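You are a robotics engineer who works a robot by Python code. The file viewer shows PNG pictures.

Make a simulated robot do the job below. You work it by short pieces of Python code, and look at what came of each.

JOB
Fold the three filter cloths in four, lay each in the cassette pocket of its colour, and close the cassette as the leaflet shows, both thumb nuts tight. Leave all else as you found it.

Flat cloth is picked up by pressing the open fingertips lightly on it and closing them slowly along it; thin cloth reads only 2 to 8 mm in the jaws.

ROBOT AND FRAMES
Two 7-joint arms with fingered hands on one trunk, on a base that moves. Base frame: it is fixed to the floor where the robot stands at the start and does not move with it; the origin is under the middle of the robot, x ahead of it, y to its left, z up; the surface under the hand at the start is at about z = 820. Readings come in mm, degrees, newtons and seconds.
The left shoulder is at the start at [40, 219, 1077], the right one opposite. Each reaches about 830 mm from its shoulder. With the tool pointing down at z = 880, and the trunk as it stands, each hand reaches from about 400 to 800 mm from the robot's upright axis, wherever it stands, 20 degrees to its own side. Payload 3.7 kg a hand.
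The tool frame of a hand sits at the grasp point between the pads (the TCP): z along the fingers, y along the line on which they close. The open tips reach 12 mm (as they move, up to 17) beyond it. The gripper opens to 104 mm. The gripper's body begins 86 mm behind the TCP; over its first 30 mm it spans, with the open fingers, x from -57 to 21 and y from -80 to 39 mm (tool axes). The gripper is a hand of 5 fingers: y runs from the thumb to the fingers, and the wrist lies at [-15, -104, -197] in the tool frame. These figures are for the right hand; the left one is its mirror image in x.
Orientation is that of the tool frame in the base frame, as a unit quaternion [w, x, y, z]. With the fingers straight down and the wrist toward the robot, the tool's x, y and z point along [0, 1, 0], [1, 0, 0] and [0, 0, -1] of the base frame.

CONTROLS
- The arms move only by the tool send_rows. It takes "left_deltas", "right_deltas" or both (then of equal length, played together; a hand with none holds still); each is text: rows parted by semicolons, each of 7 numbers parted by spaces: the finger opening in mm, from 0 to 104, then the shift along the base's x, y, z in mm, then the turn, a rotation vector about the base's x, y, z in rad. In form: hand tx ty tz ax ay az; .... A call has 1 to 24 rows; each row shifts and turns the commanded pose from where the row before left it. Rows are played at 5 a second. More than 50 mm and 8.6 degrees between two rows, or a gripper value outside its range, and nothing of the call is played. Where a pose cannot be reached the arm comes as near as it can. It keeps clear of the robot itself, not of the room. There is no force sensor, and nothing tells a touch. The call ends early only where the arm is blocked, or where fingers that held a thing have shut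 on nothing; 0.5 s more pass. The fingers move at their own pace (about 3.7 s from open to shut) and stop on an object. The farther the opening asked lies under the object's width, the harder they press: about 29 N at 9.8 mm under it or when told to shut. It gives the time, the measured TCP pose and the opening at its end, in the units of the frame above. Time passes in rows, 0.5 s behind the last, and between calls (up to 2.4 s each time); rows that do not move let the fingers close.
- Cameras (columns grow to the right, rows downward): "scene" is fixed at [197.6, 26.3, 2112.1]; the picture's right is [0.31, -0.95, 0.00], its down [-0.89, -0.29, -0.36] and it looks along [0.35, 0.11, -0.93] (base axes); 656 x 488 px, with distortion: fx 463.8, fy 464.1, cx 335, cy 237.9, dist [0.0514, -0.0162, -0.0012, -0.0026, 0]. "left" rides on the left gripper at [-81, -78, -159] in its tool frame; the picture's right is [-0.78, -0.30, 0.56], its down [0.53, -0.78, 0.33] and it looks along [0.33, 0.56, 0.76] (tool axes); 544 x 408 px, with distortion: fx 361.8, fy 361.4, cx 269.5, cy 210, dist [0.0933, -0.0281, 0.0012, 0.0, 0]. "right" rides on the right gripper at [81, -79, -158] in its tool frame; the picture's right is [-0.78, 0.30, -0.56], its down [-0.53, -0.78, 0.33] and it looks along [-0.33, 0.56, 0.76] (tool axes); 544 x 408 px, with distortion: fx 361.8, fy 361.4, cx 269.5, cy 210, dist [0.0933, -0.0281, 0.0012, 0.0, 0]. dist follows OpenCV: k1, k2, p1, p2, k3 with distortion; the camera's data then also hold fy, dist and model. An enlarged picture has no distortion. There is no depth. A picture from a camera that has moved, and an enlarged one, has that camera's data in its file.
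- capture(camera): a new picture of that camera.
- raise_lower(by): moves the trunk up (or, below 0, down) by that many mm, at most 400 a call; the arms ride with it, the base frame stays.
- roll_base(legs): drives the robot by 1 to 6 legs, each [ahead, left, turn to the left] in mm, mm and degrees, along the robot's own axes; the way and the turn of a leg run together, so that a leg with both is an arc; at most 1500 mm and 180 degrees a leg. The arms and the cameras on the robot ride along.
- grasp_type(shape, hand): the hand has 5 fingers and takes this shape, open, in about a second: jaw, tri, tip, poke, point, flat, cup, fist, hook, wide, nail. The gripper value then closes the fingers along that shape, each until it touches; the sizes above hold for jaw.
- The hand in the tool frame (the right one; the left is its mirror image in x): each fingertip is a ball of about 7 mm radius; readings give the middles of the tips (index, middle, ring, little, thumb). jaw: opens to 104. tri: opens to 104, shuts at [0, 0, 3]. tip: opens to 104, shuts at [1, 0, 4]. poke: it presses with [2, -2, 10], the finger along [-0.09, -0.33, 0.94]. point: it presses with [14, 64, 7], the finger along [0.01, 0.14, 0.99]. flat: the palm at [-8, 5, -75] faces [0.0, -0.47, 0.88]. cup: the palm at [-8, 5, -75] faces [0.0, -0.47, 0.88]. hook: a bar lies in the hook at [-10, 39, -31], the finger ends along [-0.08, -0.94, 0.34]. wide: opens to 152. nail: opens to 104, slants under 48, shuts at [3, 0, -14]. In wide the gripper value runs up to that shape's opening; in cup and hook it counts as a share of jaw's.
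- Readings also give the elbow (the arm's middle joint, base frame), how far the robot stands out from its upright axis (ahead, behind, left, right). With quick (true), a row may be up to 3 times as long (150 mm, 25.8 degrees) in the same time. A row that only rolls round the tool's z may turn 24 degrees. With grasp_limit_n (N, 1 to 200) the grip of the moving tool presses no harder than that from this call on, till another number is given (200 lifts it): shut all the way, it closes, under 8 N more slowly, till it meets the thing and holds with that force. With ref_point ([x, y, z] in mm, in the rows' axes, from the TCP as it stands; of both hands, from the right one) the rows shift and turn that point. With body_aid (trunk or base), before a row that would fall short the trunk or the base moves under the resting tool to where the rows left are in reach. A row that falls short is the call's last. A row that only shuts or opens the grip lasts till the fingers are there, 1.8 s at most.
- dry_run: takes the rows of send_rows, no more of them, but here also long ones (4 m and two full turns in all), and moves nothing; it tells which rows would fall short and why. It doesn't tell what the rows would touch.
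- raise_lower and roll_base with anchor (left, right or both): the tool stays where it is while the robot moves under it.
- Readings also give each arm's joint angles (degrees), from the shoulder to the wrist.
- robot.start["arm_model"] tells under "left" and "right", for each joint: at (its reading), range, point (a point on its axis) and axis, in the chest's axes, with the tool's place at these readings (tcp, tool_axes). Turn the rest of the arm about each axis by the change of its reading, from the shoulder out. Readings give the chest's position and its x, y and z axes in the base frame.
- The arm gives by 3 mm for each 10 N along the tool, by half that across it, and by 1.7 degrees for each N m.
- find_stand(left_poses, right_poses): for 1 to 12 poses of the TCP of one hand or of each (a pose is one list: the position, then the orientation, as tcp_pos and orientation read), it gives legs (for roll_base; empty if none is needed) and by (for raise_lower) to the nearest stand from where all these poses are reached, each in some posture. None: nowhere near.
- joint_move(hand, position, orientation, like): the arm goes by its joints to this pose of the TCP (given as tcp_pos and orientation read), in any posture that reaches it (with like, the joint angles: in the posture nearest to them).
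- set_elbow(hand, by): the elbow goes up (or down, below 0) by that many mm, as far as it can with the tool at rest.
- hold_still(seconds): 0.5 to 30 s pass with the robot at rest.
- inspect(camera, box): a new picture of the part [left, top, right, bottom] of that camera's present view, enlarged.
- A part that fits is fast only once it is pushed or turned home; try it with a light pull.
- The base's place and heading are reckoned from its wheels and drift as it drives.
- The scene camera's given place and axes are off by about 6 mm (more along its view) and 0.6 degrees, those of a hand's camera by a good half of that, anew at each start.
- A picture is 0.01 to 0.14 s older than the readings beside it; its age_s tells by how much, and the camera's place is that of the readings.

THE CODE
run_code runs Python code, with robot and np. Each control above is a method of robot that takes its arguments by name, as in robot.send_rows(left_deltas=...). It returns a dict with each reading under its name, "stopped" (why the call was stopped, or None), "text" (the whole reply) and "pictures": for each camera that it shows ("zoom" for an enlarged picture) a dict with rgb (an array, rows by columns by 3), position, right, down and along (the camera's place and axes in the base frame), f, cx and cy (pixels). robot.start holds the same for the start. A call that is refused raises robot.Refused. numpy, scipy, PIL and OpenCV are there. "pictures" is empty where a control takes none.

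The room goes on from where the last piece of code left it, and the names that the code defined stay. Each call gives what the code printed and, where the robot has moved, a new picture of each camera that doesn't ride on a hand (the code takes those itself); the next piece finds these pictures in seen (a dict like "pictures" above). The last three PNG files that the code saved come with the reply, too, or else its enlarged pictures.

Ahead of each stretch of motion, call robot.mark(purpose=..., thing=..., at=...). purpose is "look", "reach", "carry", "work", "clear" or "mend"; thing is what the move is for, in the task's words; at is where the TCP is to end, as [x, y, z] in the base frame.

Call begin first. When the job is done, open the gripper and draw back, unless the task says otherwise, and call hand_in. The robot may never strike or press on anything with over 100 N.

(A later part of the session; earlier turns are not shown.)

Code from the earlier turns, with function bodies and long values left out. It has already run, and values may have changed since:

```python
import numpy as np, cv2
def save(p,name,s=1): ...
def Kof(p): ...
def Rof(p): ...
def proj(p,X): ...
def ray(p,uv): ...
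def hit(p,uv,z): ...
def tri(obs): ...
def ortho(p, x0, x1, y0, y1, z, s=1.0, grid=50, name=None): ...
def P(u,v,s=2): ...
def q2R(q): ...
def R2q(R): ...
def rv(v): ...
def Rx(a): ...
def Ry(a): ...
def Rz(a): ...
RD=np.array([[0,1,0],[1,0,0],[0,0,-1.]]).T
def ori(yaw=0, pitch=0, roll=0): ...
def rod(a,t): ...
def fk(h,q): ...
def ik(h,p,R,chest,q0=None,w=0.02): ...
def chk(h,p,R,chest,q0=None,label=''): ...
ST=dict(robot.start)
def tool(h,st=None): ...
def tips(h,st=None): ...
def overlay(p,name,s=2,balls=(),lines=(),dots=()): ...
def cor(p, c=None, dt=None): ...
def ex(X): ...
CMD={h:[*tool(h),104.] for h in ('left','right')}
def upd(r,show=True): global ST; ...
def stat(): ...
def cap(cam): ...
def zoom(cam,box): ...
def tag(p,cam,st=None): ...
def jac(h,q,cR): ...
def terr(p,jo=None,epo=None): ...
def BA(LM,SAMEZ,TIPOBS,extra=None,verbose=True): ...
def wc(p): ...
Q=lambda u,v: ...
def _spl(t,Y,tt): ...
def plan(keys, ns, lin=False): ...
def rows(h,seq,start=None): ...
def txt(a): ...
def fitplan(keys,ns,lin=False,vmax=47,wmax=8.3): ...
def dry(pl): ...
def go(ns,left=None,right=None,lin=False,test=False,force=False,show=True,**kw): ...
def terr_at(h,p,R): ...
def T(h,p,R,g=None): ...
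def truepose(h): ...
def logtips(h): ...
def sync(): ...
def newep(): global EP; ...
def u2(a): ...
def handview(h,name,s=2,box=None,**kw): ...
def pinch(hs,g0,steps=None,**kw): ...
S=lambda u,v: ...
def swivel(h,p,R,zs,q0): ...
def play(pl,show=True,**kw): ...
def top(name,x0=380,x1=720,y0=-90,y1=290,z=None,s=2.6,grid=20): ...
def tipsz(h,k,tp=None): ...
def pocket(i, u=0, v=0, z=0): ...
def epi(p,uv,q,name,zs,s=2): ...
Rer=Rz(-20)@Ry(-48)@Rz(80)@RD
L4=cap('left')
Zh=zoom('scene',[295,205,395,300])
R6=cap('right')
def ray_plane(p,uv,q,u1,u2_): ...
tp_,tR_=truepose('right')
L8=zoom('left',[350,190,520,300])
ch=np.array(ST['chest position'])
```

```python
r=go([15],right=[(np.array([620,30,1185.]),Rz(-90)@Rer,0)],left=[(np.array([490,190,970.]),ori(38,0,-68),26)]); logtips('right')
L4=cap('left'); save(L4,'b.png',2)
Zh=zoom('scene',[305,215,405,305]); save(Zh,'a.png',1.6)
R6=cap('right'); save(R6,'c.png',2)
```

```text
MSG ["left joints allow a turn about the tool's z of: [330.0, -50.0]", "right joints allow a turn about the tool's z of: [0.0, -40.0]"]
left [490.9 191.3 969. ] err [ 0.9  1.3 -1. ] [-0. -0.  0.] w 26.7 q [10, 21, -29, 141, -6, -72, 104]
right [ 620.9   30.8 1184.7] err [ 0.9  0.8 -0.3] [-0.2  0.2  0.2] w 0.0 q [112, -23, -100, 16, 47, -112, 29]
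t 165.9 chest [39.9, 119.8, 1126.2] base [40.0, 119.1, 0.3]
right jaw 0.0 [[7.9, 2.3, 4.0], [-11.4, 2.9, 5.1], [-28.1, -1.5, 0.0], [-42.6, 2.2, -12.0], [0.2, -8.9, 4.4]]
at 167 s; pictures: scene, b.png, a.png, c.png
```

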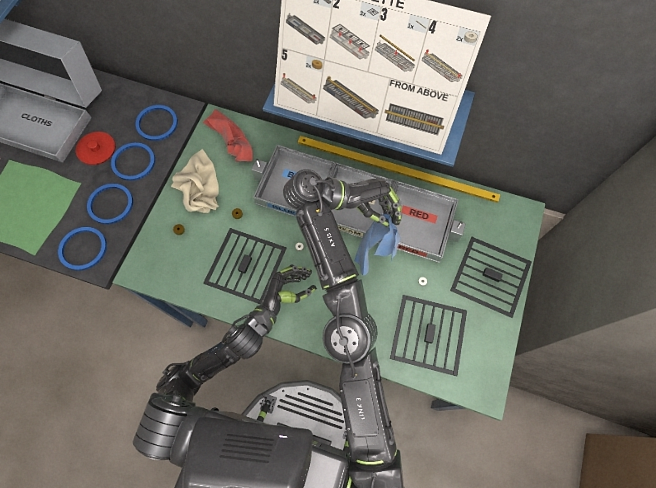

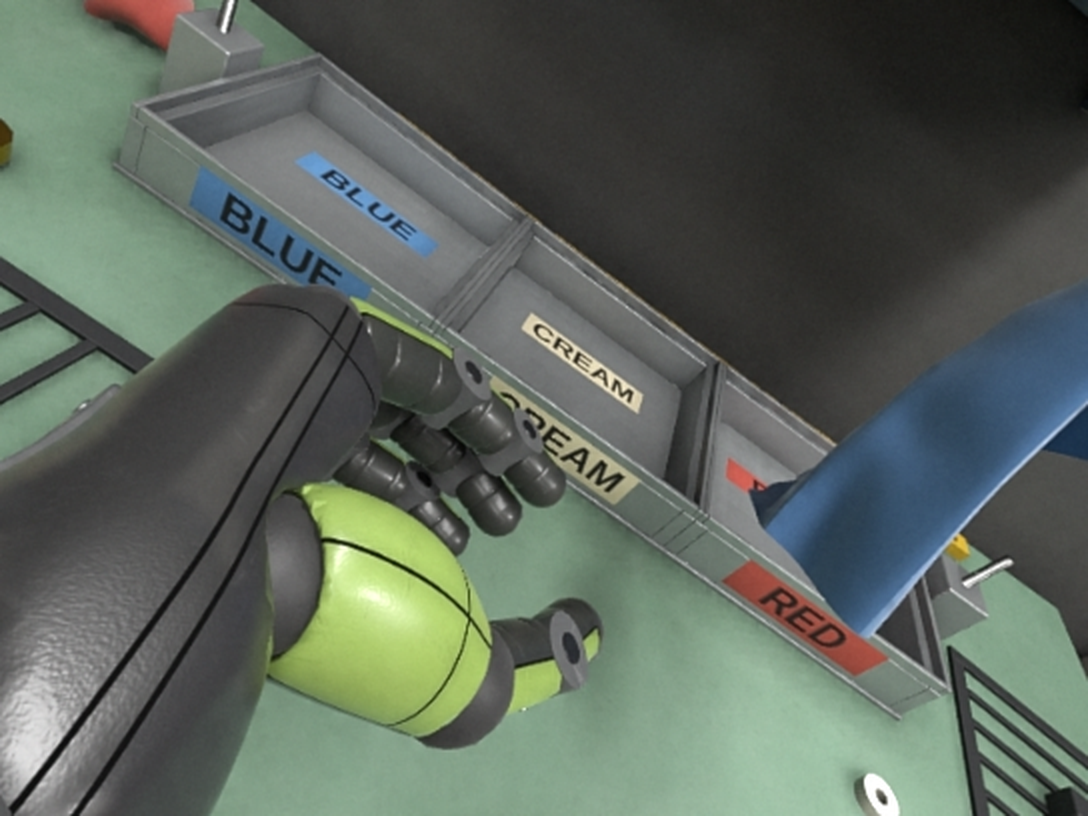

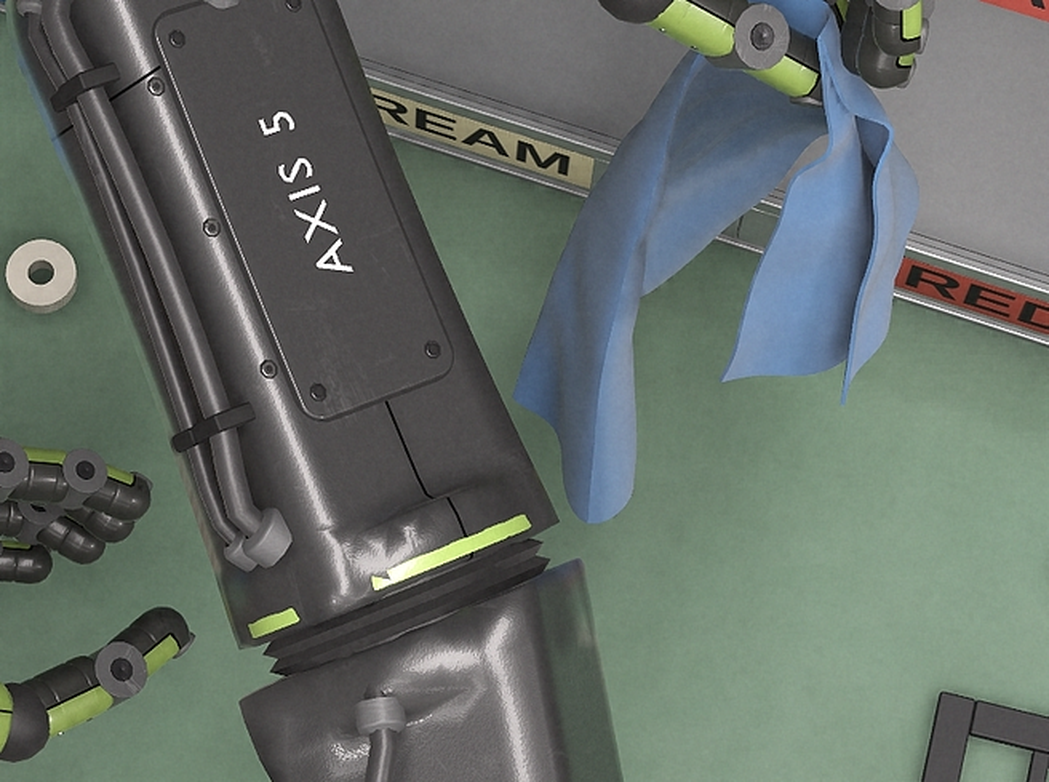

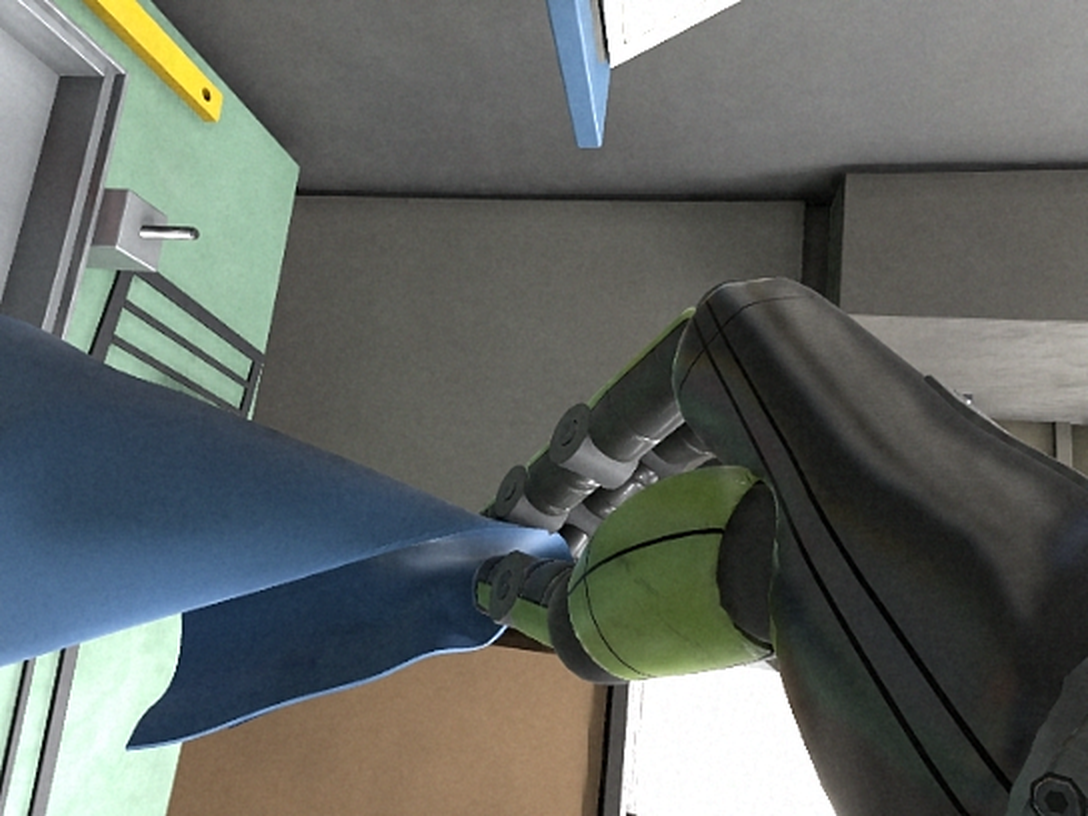

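```python
E2,res=tri([(wc(Zh),S(592,523)),(wc(L4),P(866,638))]); print(E2,res)
print(tri([(wc(Zh),S(515,400)),(wc(L4),P(765,530))]),tri([(wc(Zh),S(555,432)),(wc(L4),P(805,565))]))
L8=zoom('left',[360,220,500,330]); save(L8,'a.png',2)
Zh2=zoom('scene',[345,240,385,280]); save(Zh2,'b.png',1.6)
ch=np.array(ST['chest position'])
for yw,ro in ((60,-68),(70,-68),(70,-50),(80,-50),(80,-35),(70,-85)):
    chk('left',E2+[12,0,18],ori(yw,0,ro),ch,ST['left_joint angles'],label=str((yw,ro)))
```

```text
[545.4  65.6 966. ] [1.9 1.9]
(array([579. , 100.2, 956.3]), array([2.8, 2.8])) (array([571.2,  84.6, 959.4]), array([1.7, 1.7]))
(60, -68) left [557.4  65.6 984. ] err 0.0 q [ 29.  -8. -51. 110. -43. -91. 122.] marg 15 j2 elb [242. 276. 861.]
(70, -68) left [557.4  65.6 984. ] err 0.0 q [ 30. -14. -53. 103. -53. -97. 127.] marg 9 j2 elb [242. 245. 870.]
(70, -50) left [557.4  65.6 984. ] err 0.0 q [  39.  -19.  -48.   98.  -43. -112.  113.] marg 3 j6 elb [275. 221. 906.]
(80, -50) left [557.4  65.6 984. ] err 5.3 q [  40.  -23.  -47.   91.  -49. -115.  119.] marg 0 j2 elb [273. 200. 916.]
(80, -35) left [557.4  65.6 984. ] err 46.1 q [  42.  -23.  -41.   87.  -43. -115.  109.] marg 0 j2 elb [283. 202. 925.]
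(70, -85) left [557.4  65.6 984. ] err 0.0 q [ 24. -10. -55. 101. -65. -84. 145.] marg 13 j2 elb [216. 266. 850.]
at 167 s; pictures: a.png, b.png
```

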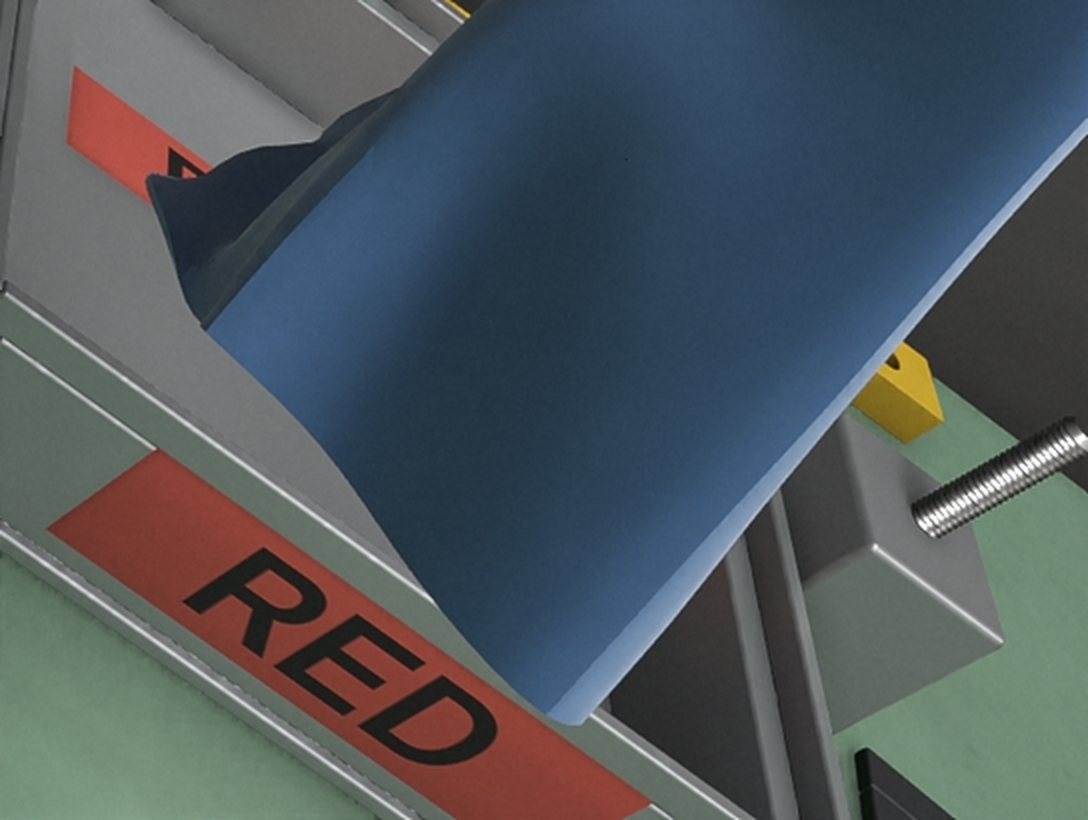

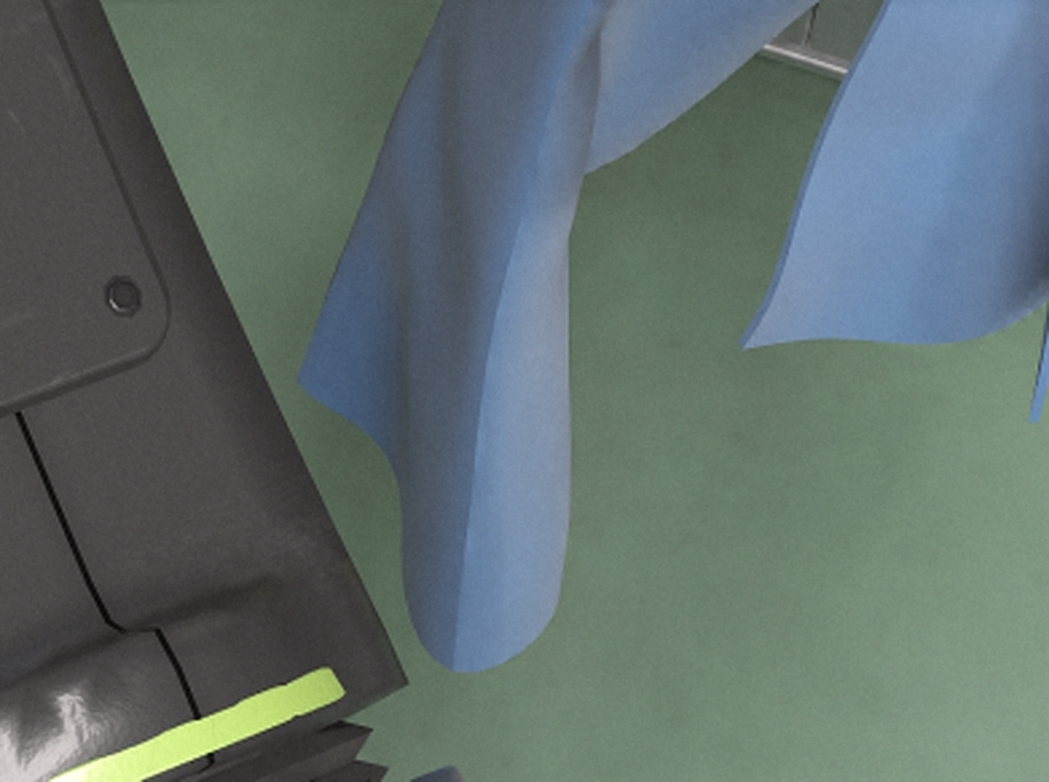

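```python
RB=ori(68,0,-78)
kB=T('left',[560,66,981],RB,32); print(kB[0]); zb=kB[1][:,2]
robot.mark(purpose='mend',thing='blue cloth fold end',at=kB[0].round().tolist())
r=go([6,4],left=[(kB[0]-42*zb*[1,1,0.2],kB[1],32),kB])
L8=handview('left','a.png',box=[170,180,390,380],s=1.6,dots=[E2])
Zh2=zoom('scene',[335,235,395,290]); 
tp_,tR_=truepose('left'); overlay(wc(Zh2),'b.png',s=1.6,balls=[(tp_+tR_@t,7) for t in L8['tips']],dots=[E2])
```

```text
[562.33957133  67.85680446 980.2609516 ]
MSG ["left joints allow a turn about the tool's z of: [240.0, -20.0]"]
left [563.8  68.2 979.6] err [ 1.5  0.3 -0.7] [-0.  -0.2 -0.2] w 31.6 q [36, -4, -63, 103, -48, -97, 144]
right [ 621.    30.2 1184.7] err [ 1.   0.2 -0.3] [-0.2  0.2  0.2] w 0.0 q [112, -23, -100, 16, 47, -112, 29]
t 170.0 chest [40.3, 118.7, 1126.4] base [40.0, 119.1, 0.3]
at 170 s; pictures: scene, a.png, b.png
```

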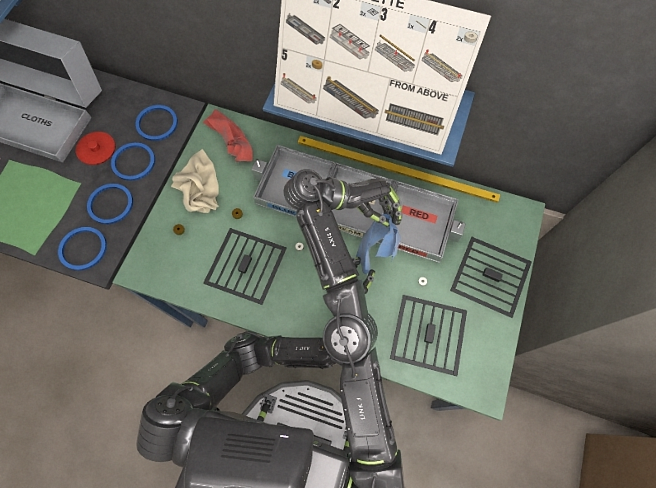

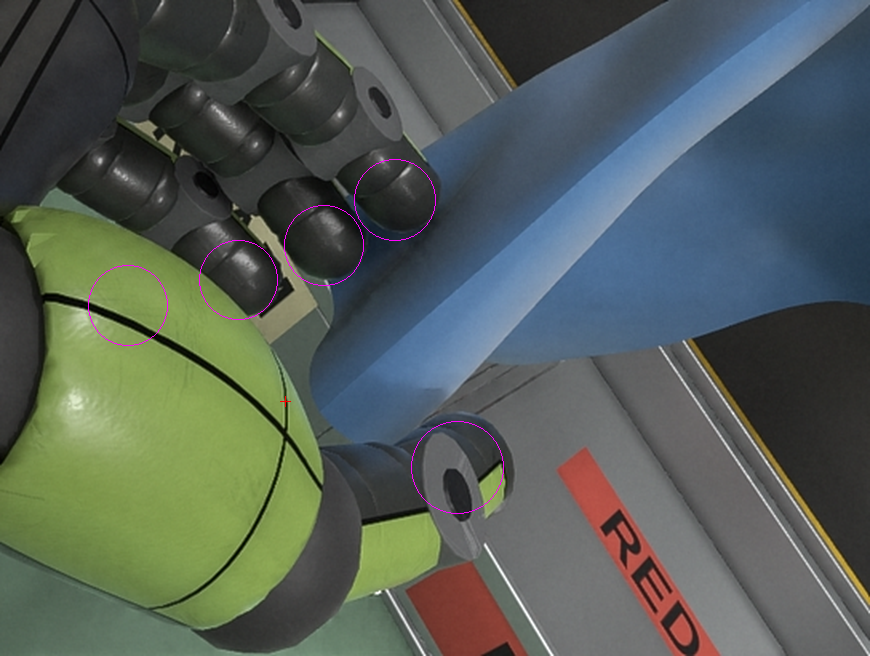

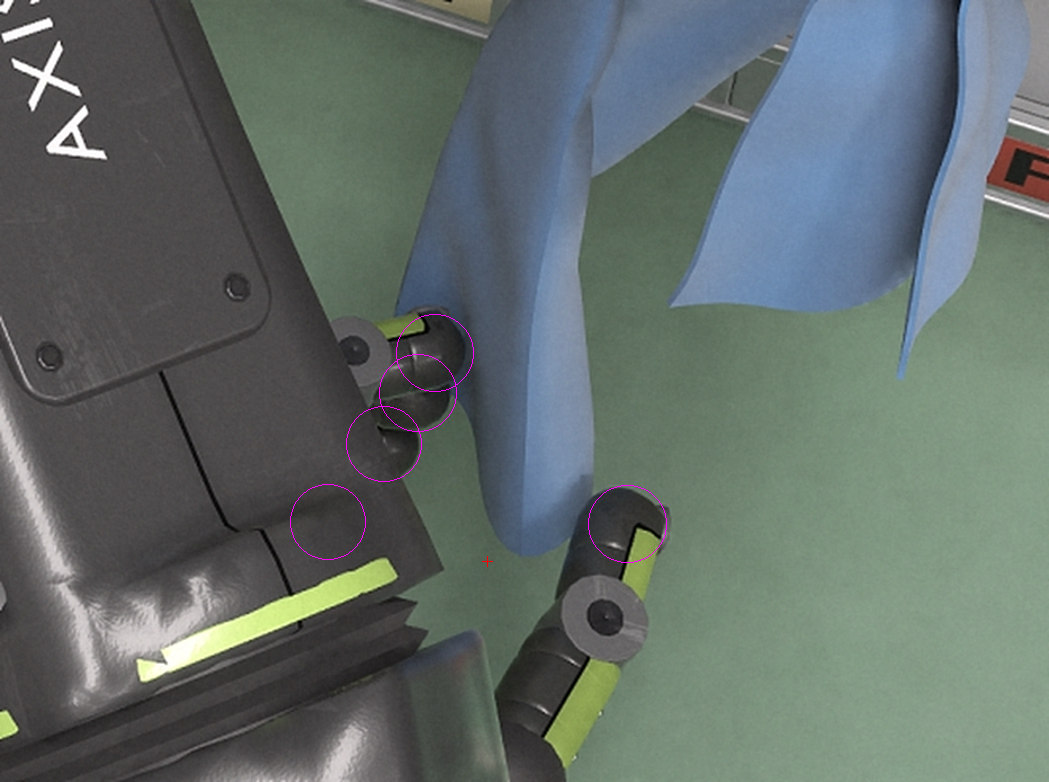

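```python
k=CMD['left']
r=go([1,1,2],left=[(k[0]+4*k[1][:,2]-3*k[1][:,1]+[0,0,2],None,18),(None,None,0),(None,None,0)],show=False)
r=go([2],left=[(None,None,0)],show=False); logtips('left')
kl=[(np.array([565,150,985.]),ori(35,0,-60),0),(np.array([610,218,990.]),ori(0,10,-15),0)]
kr=[(np.array([600,10,1110.]),ori(-10,15,-15),0),(np.array([612,-12,987.]),ori(0,10,15),0)]
pl=go([8,10],left=kl,right=kr,test=True)
print([round(np.linalg.norm(a[0]-b[0])) for a,b in zip(pl['left'],pl['right'])])
cam=lambda h,k:k[0]+k[1]@np.array([-81 if h=='left' else 81,-79,-158])
print([round(np.linalg.norm(cam('left',a)-cam('right',b))) for a,b in zip(pl['left'],pl['right'])])
```

```text
MSG ["left joints allow a turn about the tool's z of: [230.0, -20.0]"]
MSG ["left joints allow a turn about the tool's z of: [230.0, -20.0]"]
left jaw 0.0 [[-6.7, 2.1, 3.2], [12.2, 0.1, 4.1], [27.5, 0.6, -0.4], [42.3, 1.9, -12.1], [-0.6, -11.0, 4.4]]
test 18 rows: every row is in reach
[209, 204, 199, 194, 192, 190, 190, 191, 192, 193, 195, 198, 203, 209, 215, 221, 226, 230]
[291, 269, 241, 210, 179, 150, 127, 113, 109, 107, 108, 111, 118, 126, 134, 143, 150, 155]
at 173 s; pictures: scene
```

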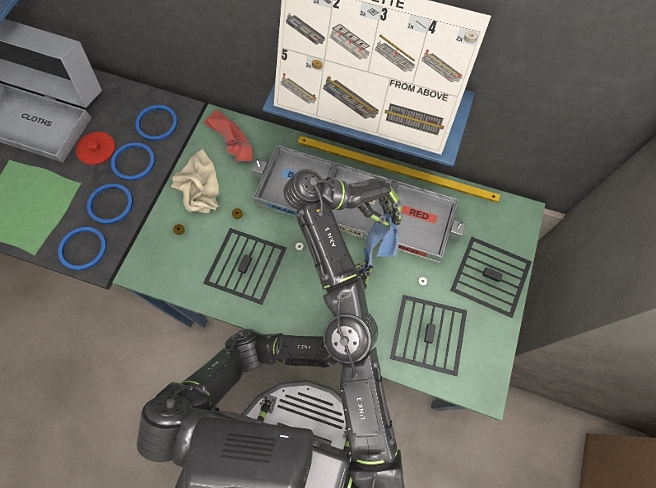

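```python
def play(pl,show=True,**kw):
    n=len(next(iter(pl.values()))); k=int(np.ceil(n/24)); e=np.linspace(0,n,k+1).round().astype(int)
    for a,b in zip(e[:-1],e[1:]):
        r=robot.send_rows(**{h+'_deltas':txt(rows(h,pl[h][a:b])) for h in pl},**kw)
        for h in pl: CMD[h]=list(pl[h][b-1])
        upd(r,False)
        extra=[l for l in r['text'].split('\n') if 'joints allow' not in l and not any(l.startswith(x) for x in ('clock','left_','right_','trunk tr','robot x','stands','chest'))]
        if extra: print('MSG',extra)
        off=max(np.linalg.norm(tool(h)[0]-CMD[h][0]) for h in pl)
        if r.get('stopped') or off>12:
            for h in pl: CMD[h][:2]=tool(h)
            stat(); raise Exception('stopped or short, off %.1f'%off)
    if show: stat()
    return r
robot.mark(purpose='mend',thing='blue cloth',at=[610,218,990])
r=play(pl); logtips('left'); logtips('right')
Zh=zoom('scene',[280,210,420,310]); save(Zh,'a.png',1.6)
R6=cap('right'); save(R6,'b.png',2)
L6=cap('left'); save(L6,'c.png',2)
```

```text
left [611.2 218.6 988.9] err [ 1.2  0.6 -1.1] [-0.1  0.3  0. ] w 0.0 q [68, 36, -55, 106, 44, -78, 61]
right [612.7 -10.9 987.6] err [0.7 1.1 0.6] [-0.1 -0.4  0.3] w 0.0 q [99, 47, -97, 106, 56, -55, 76]
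t 178.1 chest [40.6, 118.2, 1126.4] base [40.1, 119.1, 0.3]
left jaw 0.0 [[-7.1, 4.0, 4.3], [12.2, 0.1, 4.1], [27.5, 0.6, -0.4], [42.3, 1.9, -12.1], [-1.1, -9.9, 4.0]]
right jaw 0.0 [[7.9, 2.3, 4.0], [-10.9, 2.5, 4.2], [-28.1, -1.5, 0.0], [-42.6, 2.2, -12.0], [0.1, -9.6, 3.5]]
at 179 s; pictures: scene, a.png, b.png, c.png
```

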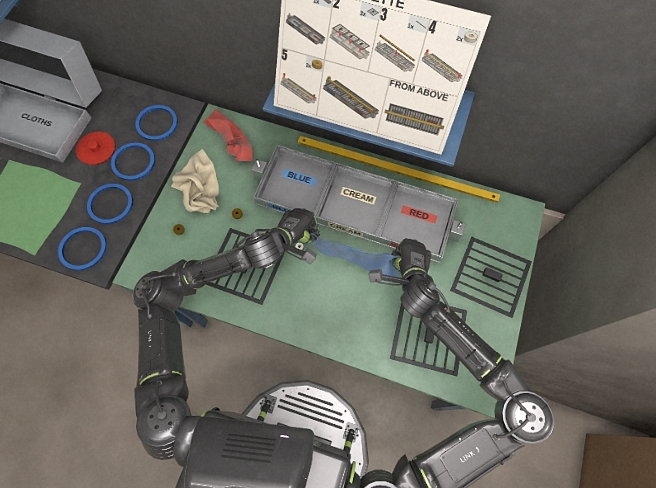

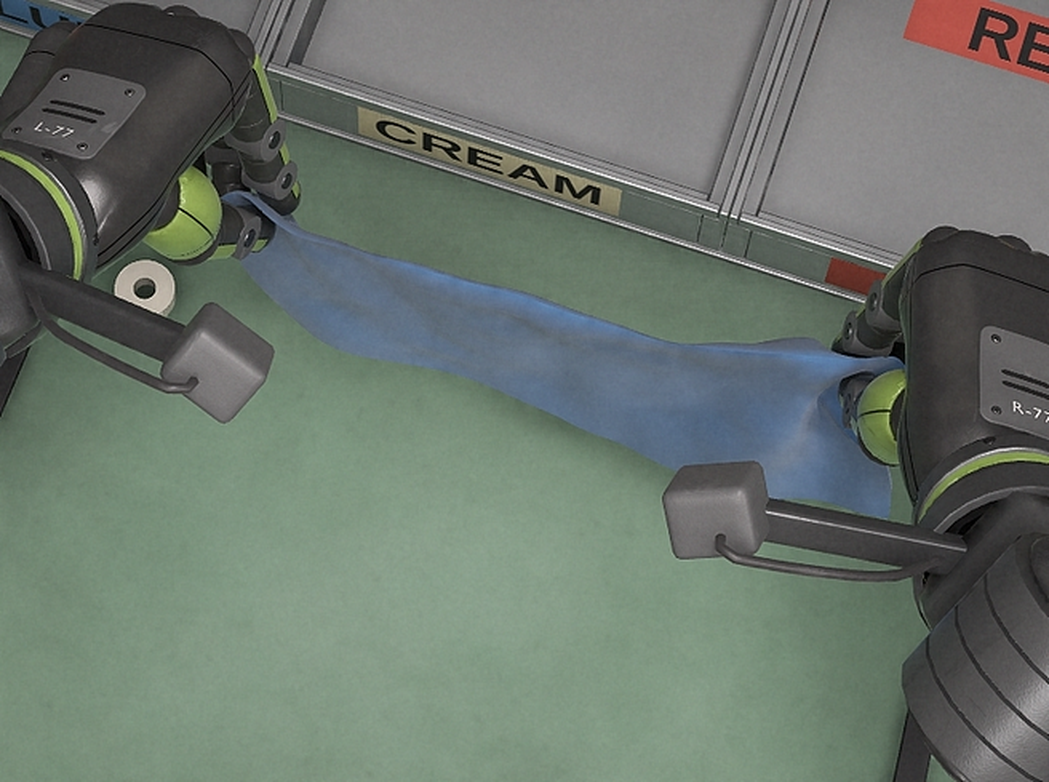

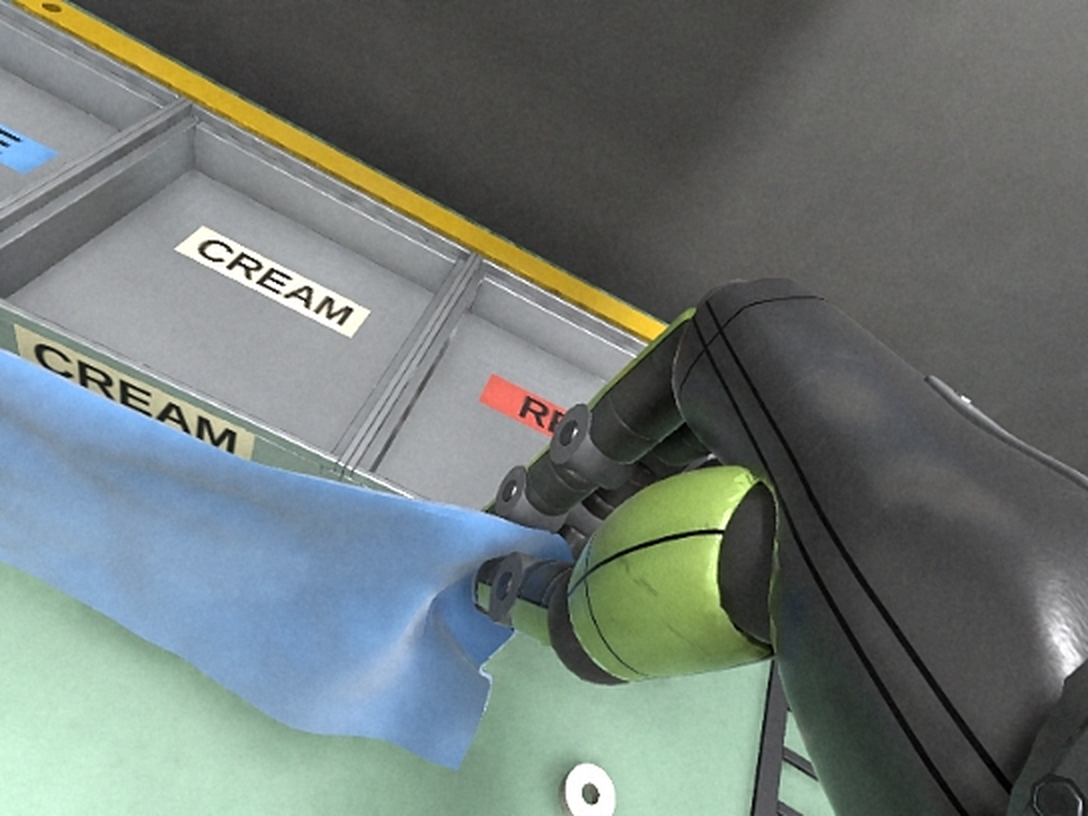

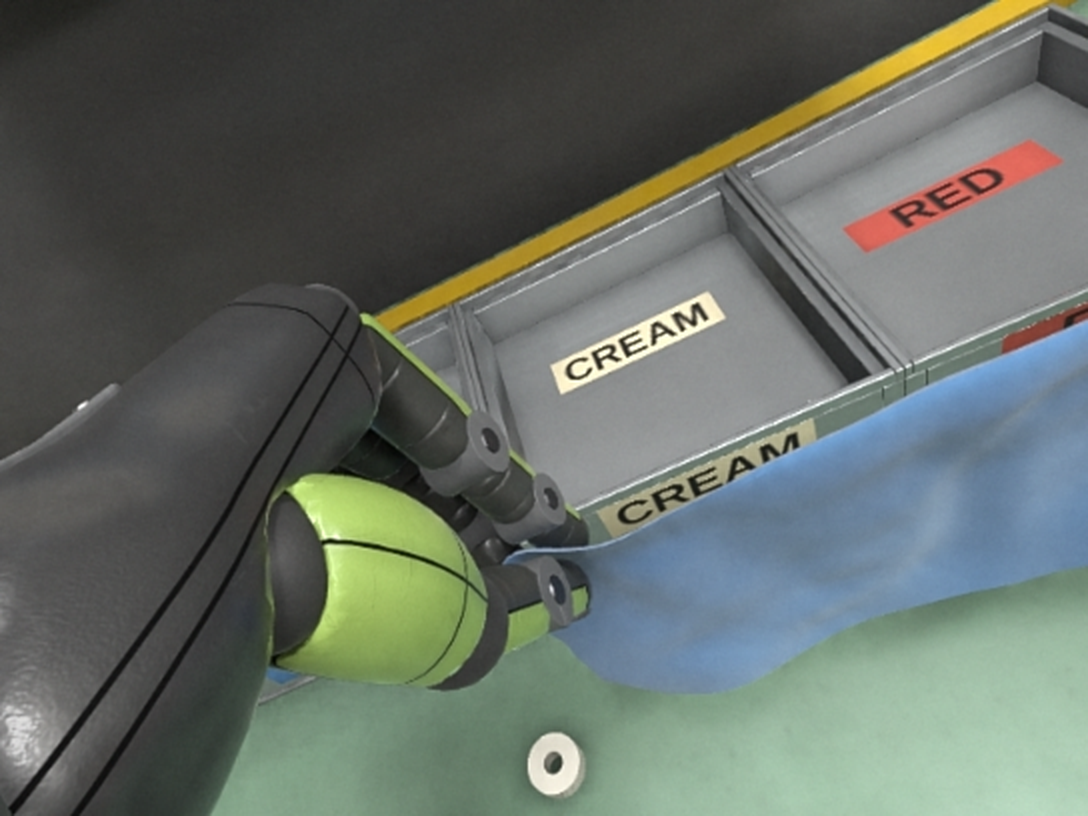

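```python
kl=[(np.array([650,214,945.]),ori(0,10,-15),0),(np.array([590,214,890.]),ori(0,15,-15),0),(np.array([505,214,846.]),ori(0,28,-12),0)]
kr=[(np.array([651,-18,942.]),ori(0,10,15),0),(np.array([591,-18,887.]),ori(0,15,15),0),(np.array([506,-18,843.]),ori(0,28,12),0)]
r=go([4,5,7],left=kl,right=kr)
Zt=top('a.png',x0=440,x1=690,s=3)
R6=cap('right'); save(R6,'b.png',2)
L6=cap('left'); save(L6,'c.png',2)
```

```text
left [506.4 213.9 845.9] err [ 1.4 -0.1 -0.1] [-0.   0.4 -0.1] w 0.0 q [35, 44, -66, 128, -10, -69, 81]
right [506.4 -16.8 843. ] err [0.4 1.2 0. ] [ 0.2 -0.2  0.2] w 0.0 q [66, 55, -102, 129, -11, -66, 107]
t 182.5 chest [39.2, 118.0, 1127.0] base [40.1, 119.1, 0.3]
at 183 s; pictures: scene, a.png, b.png, c.png
```

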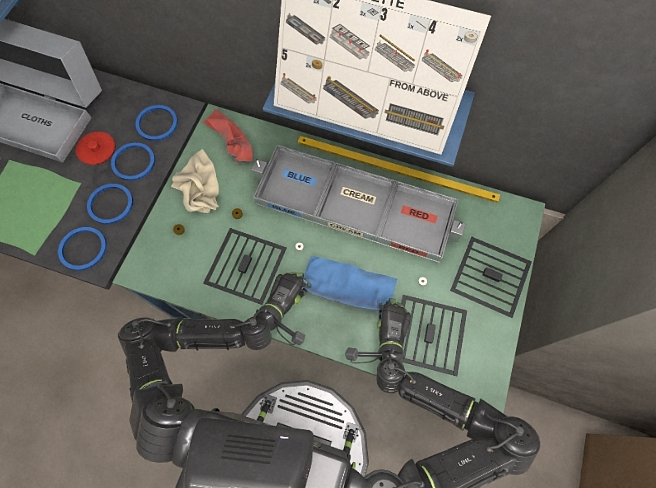

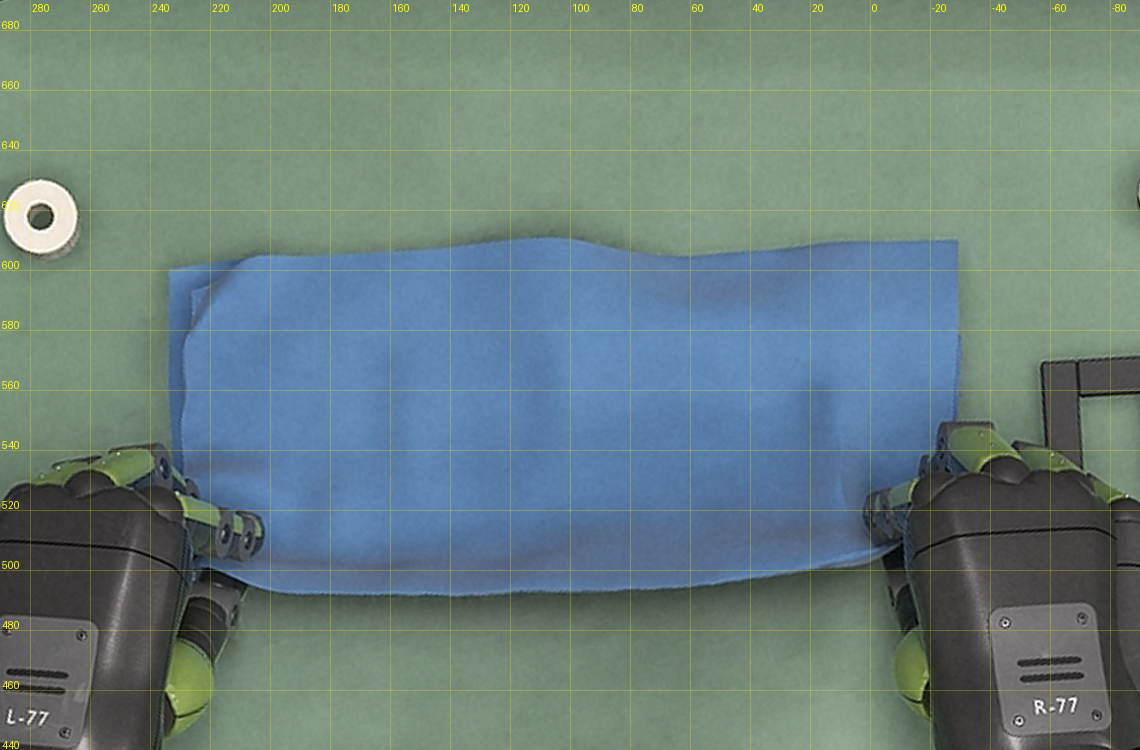

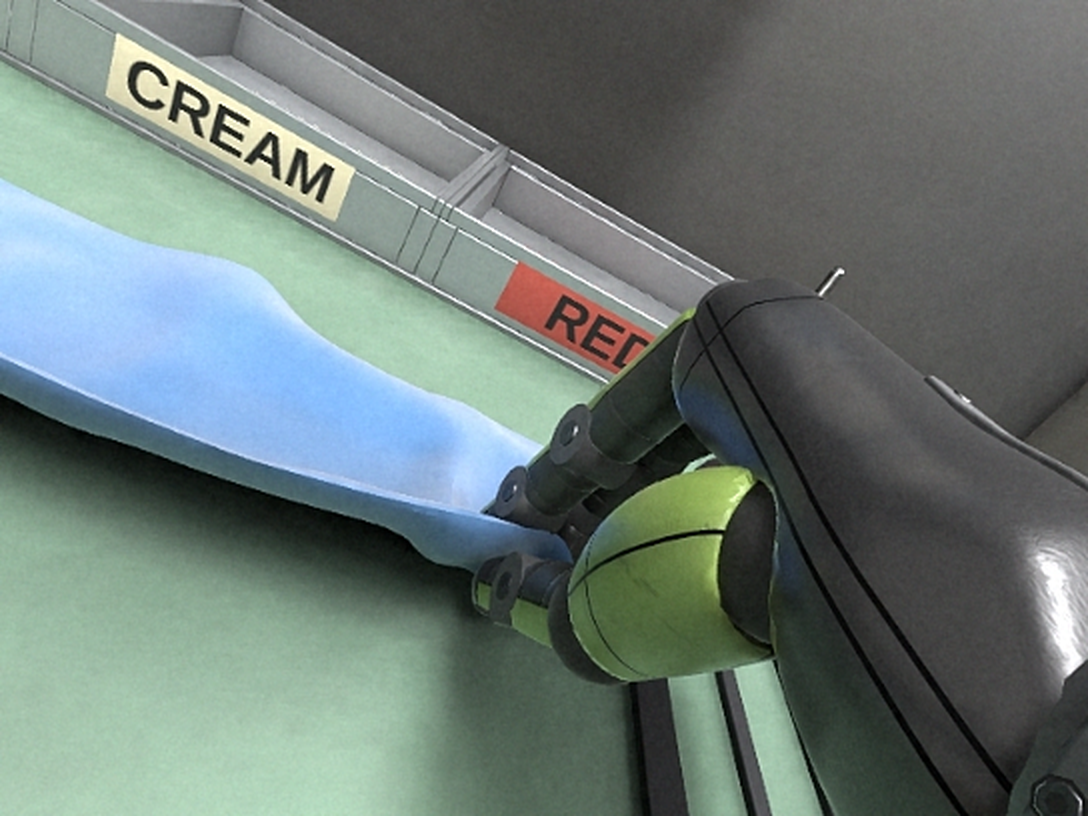

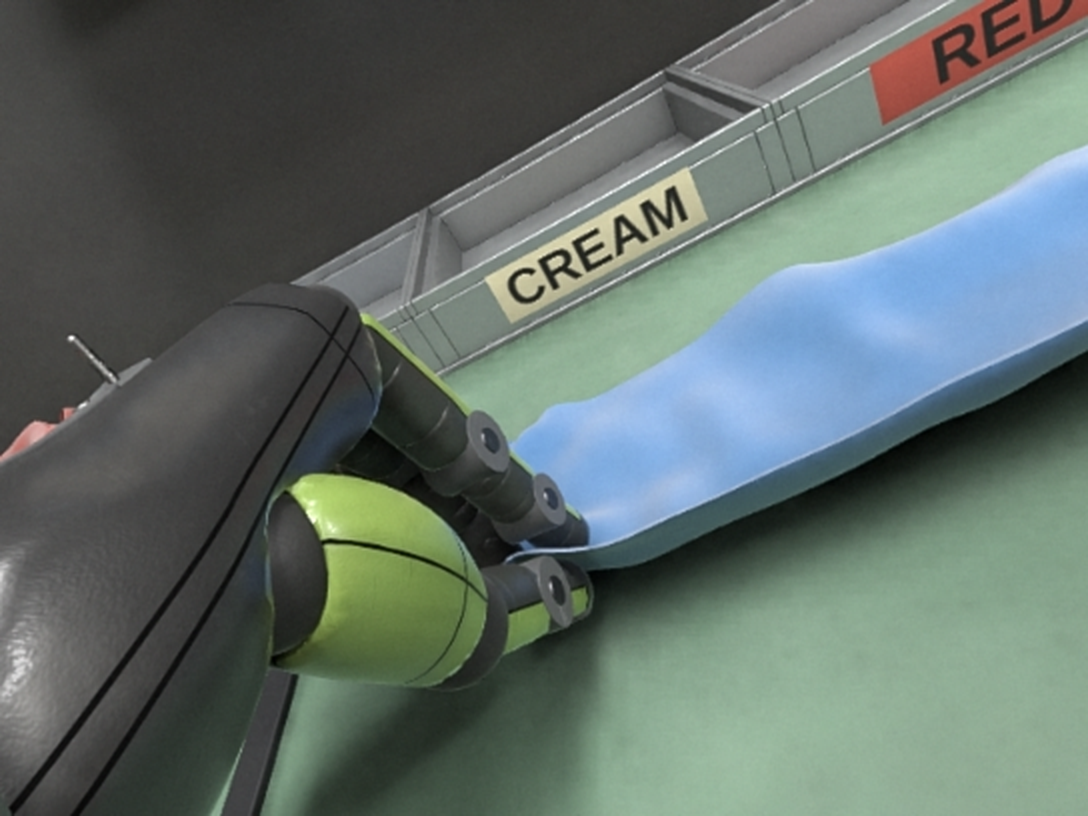

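```python
robot.mark(purpose='clear',thing='blue cloth',at=[540,200,930])
pl_=CMD['left'][0].copy(); pr=CMD['right'][0].copy()
r=go([2,4],left=[(pl_+[-3,0,1],None,22),(pl_+[-6,2,2],None,22)],right=[(pr+[-3,0,1],None,22),(pr+[-6,-2,2],None,22)],show=False)
r=go([4,8],left=[(pl_+[-28,14,24],ori(-3,24,-12),22),(np.array([530,230,930.]),ori(-55,3,0),44)],right=[(pr+[-28,-14,24],ori(3,24,12),22),(np.array([500,-110,970.]),ori(15,5,20),30)])
Zt=top('a.png',x0=440,x1=690,s=3)
L6=cap('left'); save(L6,'c.png',2)
```

```text
left [531.6 230.1 929.3] err [ 1.6  0.1 -0.7] [-0.1 -0.   0.1] w 43.1 q [73, 48, -69, 106, 81, -61, 1]
right [ 500.4 -109.3  969.9] err [ 0.4  0.7 -0.1] [ 0.3 -0.3  0.1] w 27.9 q [102, 76, -101, 119, 87, -43, 36]
t 187.6 chest [39.6, 117.6, 1126.5] base [40.0, 119.1, 0.3]
at 188 s; pictures: scene, a.png, c.png
```

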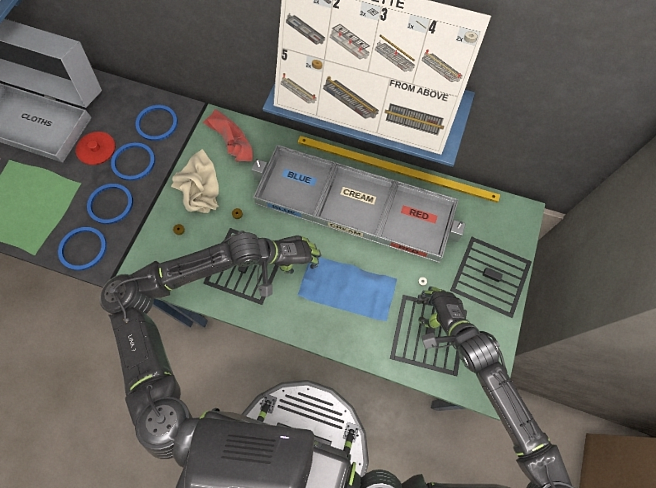

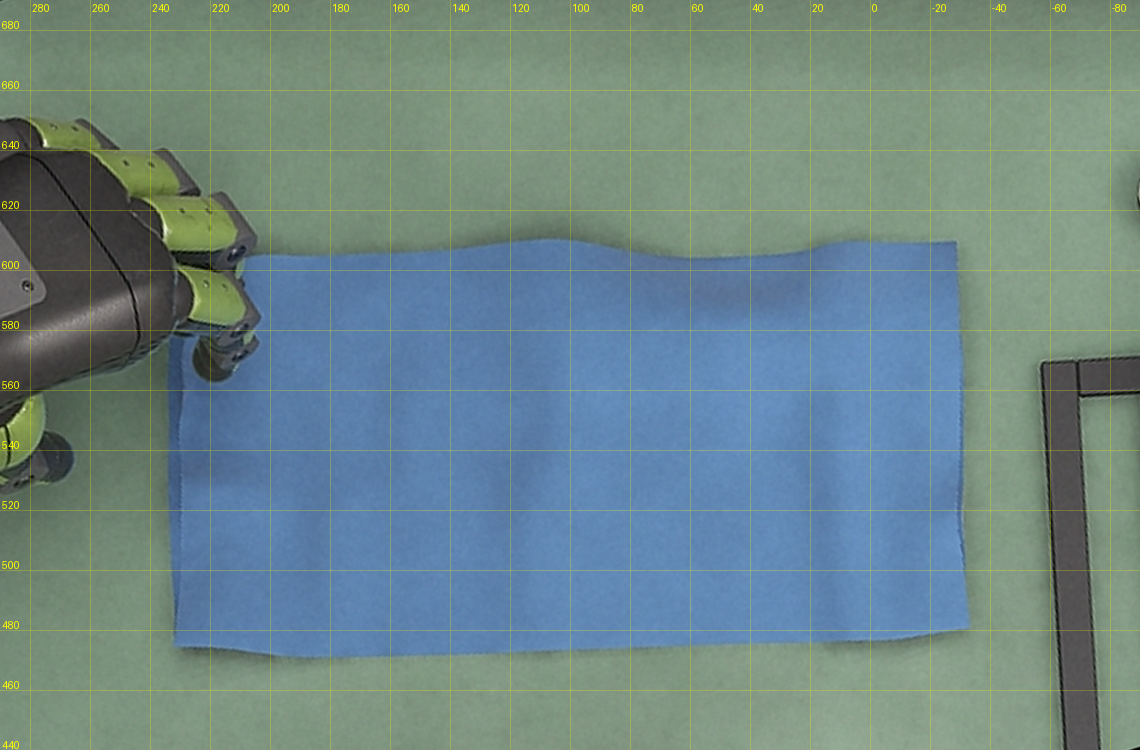

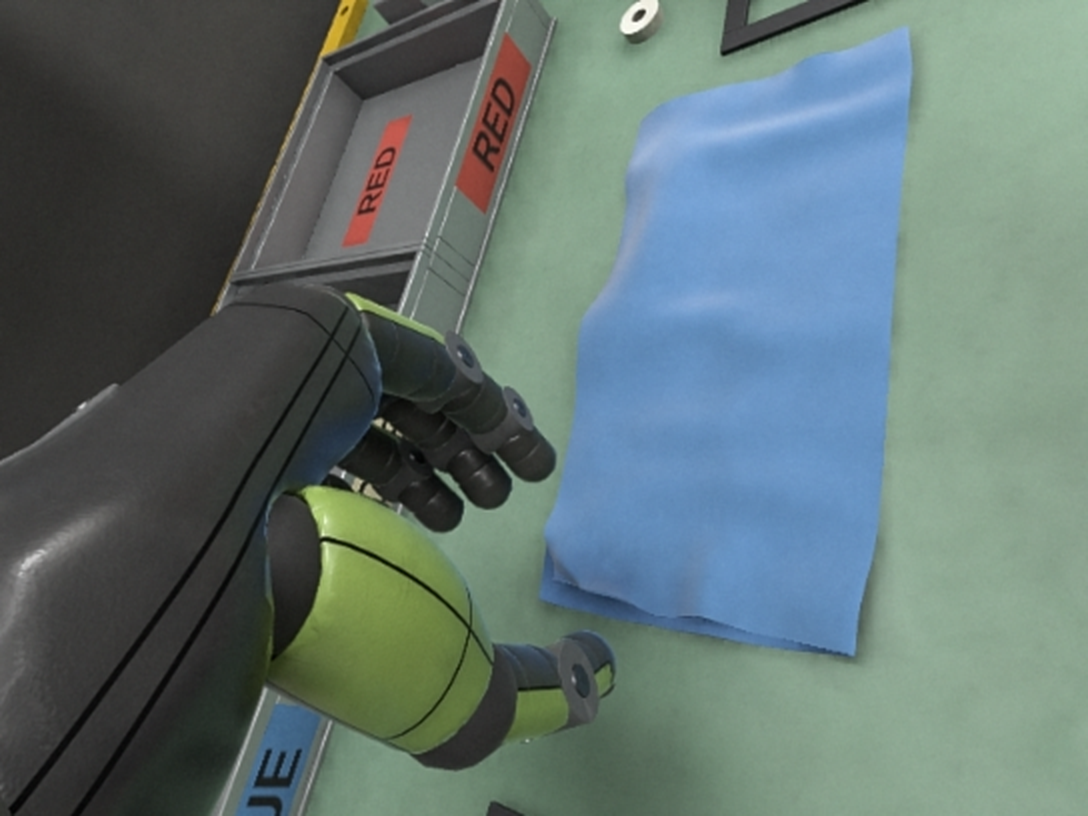

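```python
cs=np.array([540,100,0]); 
kA=T('left',[cs[0]-3,cs[1]-0.5,830.0],ori(-80.5,1),44); print(kA[0])
robot.mark(purpose='reach',thing='blue cloth middle',at=kA[0].round().tolist())
r=go([5,5],left=[(kA[0]+[0,8,32],kA[1],44),kA]); logtips('left')
r=pinch(['left'],44); logtips('left')
L4=handview('left','b.png')
Zt=top('a.png',x0=440,x1=690,s=3)
```

```text
[540.00283227 101.54731791 829.97134207]
left [541.9 101.4 833.4] err [ 1.9 -0.1  3.4] [0.1 0.1 0.1] w 44.6 q [68, 23, -75, 82, 86, -59, -28]
right [ 500.  -109.5  970. ] err [0.  0.5 0. ] [ 0.3 -0.3  0.2] w 27.9 q [102, 76, -101, 118, 87, -43, 36]
t 190.1 chest [38.8, 117.2, 1127.0] base [40.0, 119.1, 0.3]
left jaw 44.6 [[-5.8, 29.7, 3.8], [10.6, 28.2, 4.1], [27.2, 28.7, 0.4], [43.0, 31.5, -11.6], [0.0, -32.9, 2.4]]
left [541.6 100.7 832.1] err [ 1.6 -0.8  2.1] [-0.4  0.1 -0. ] w 16.4 q [68, 23, -75, 82, 86, -58, -29]
right [ 500.2 -109.7  969.9] err [ 0.2  0.3 -0.1] [ 0.3 -0.3  0.2] w 27.9 q [102, 76, -101, 119, 87, -43, 36]
t 192.7 chest [39.3, 116.8, 1126.9] base [40.0, 119.1, 0.3]
left jaw 16.4 [[-6.8, 11.8, 3.7], [11.7, 13.6, 2.5], [26.8, 10.9, 0.3], [43.3, 11.9, -11.7], [0.3, -8.5, 1.2]]
at 193 s; pictures: scene, b.png, a.png
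```

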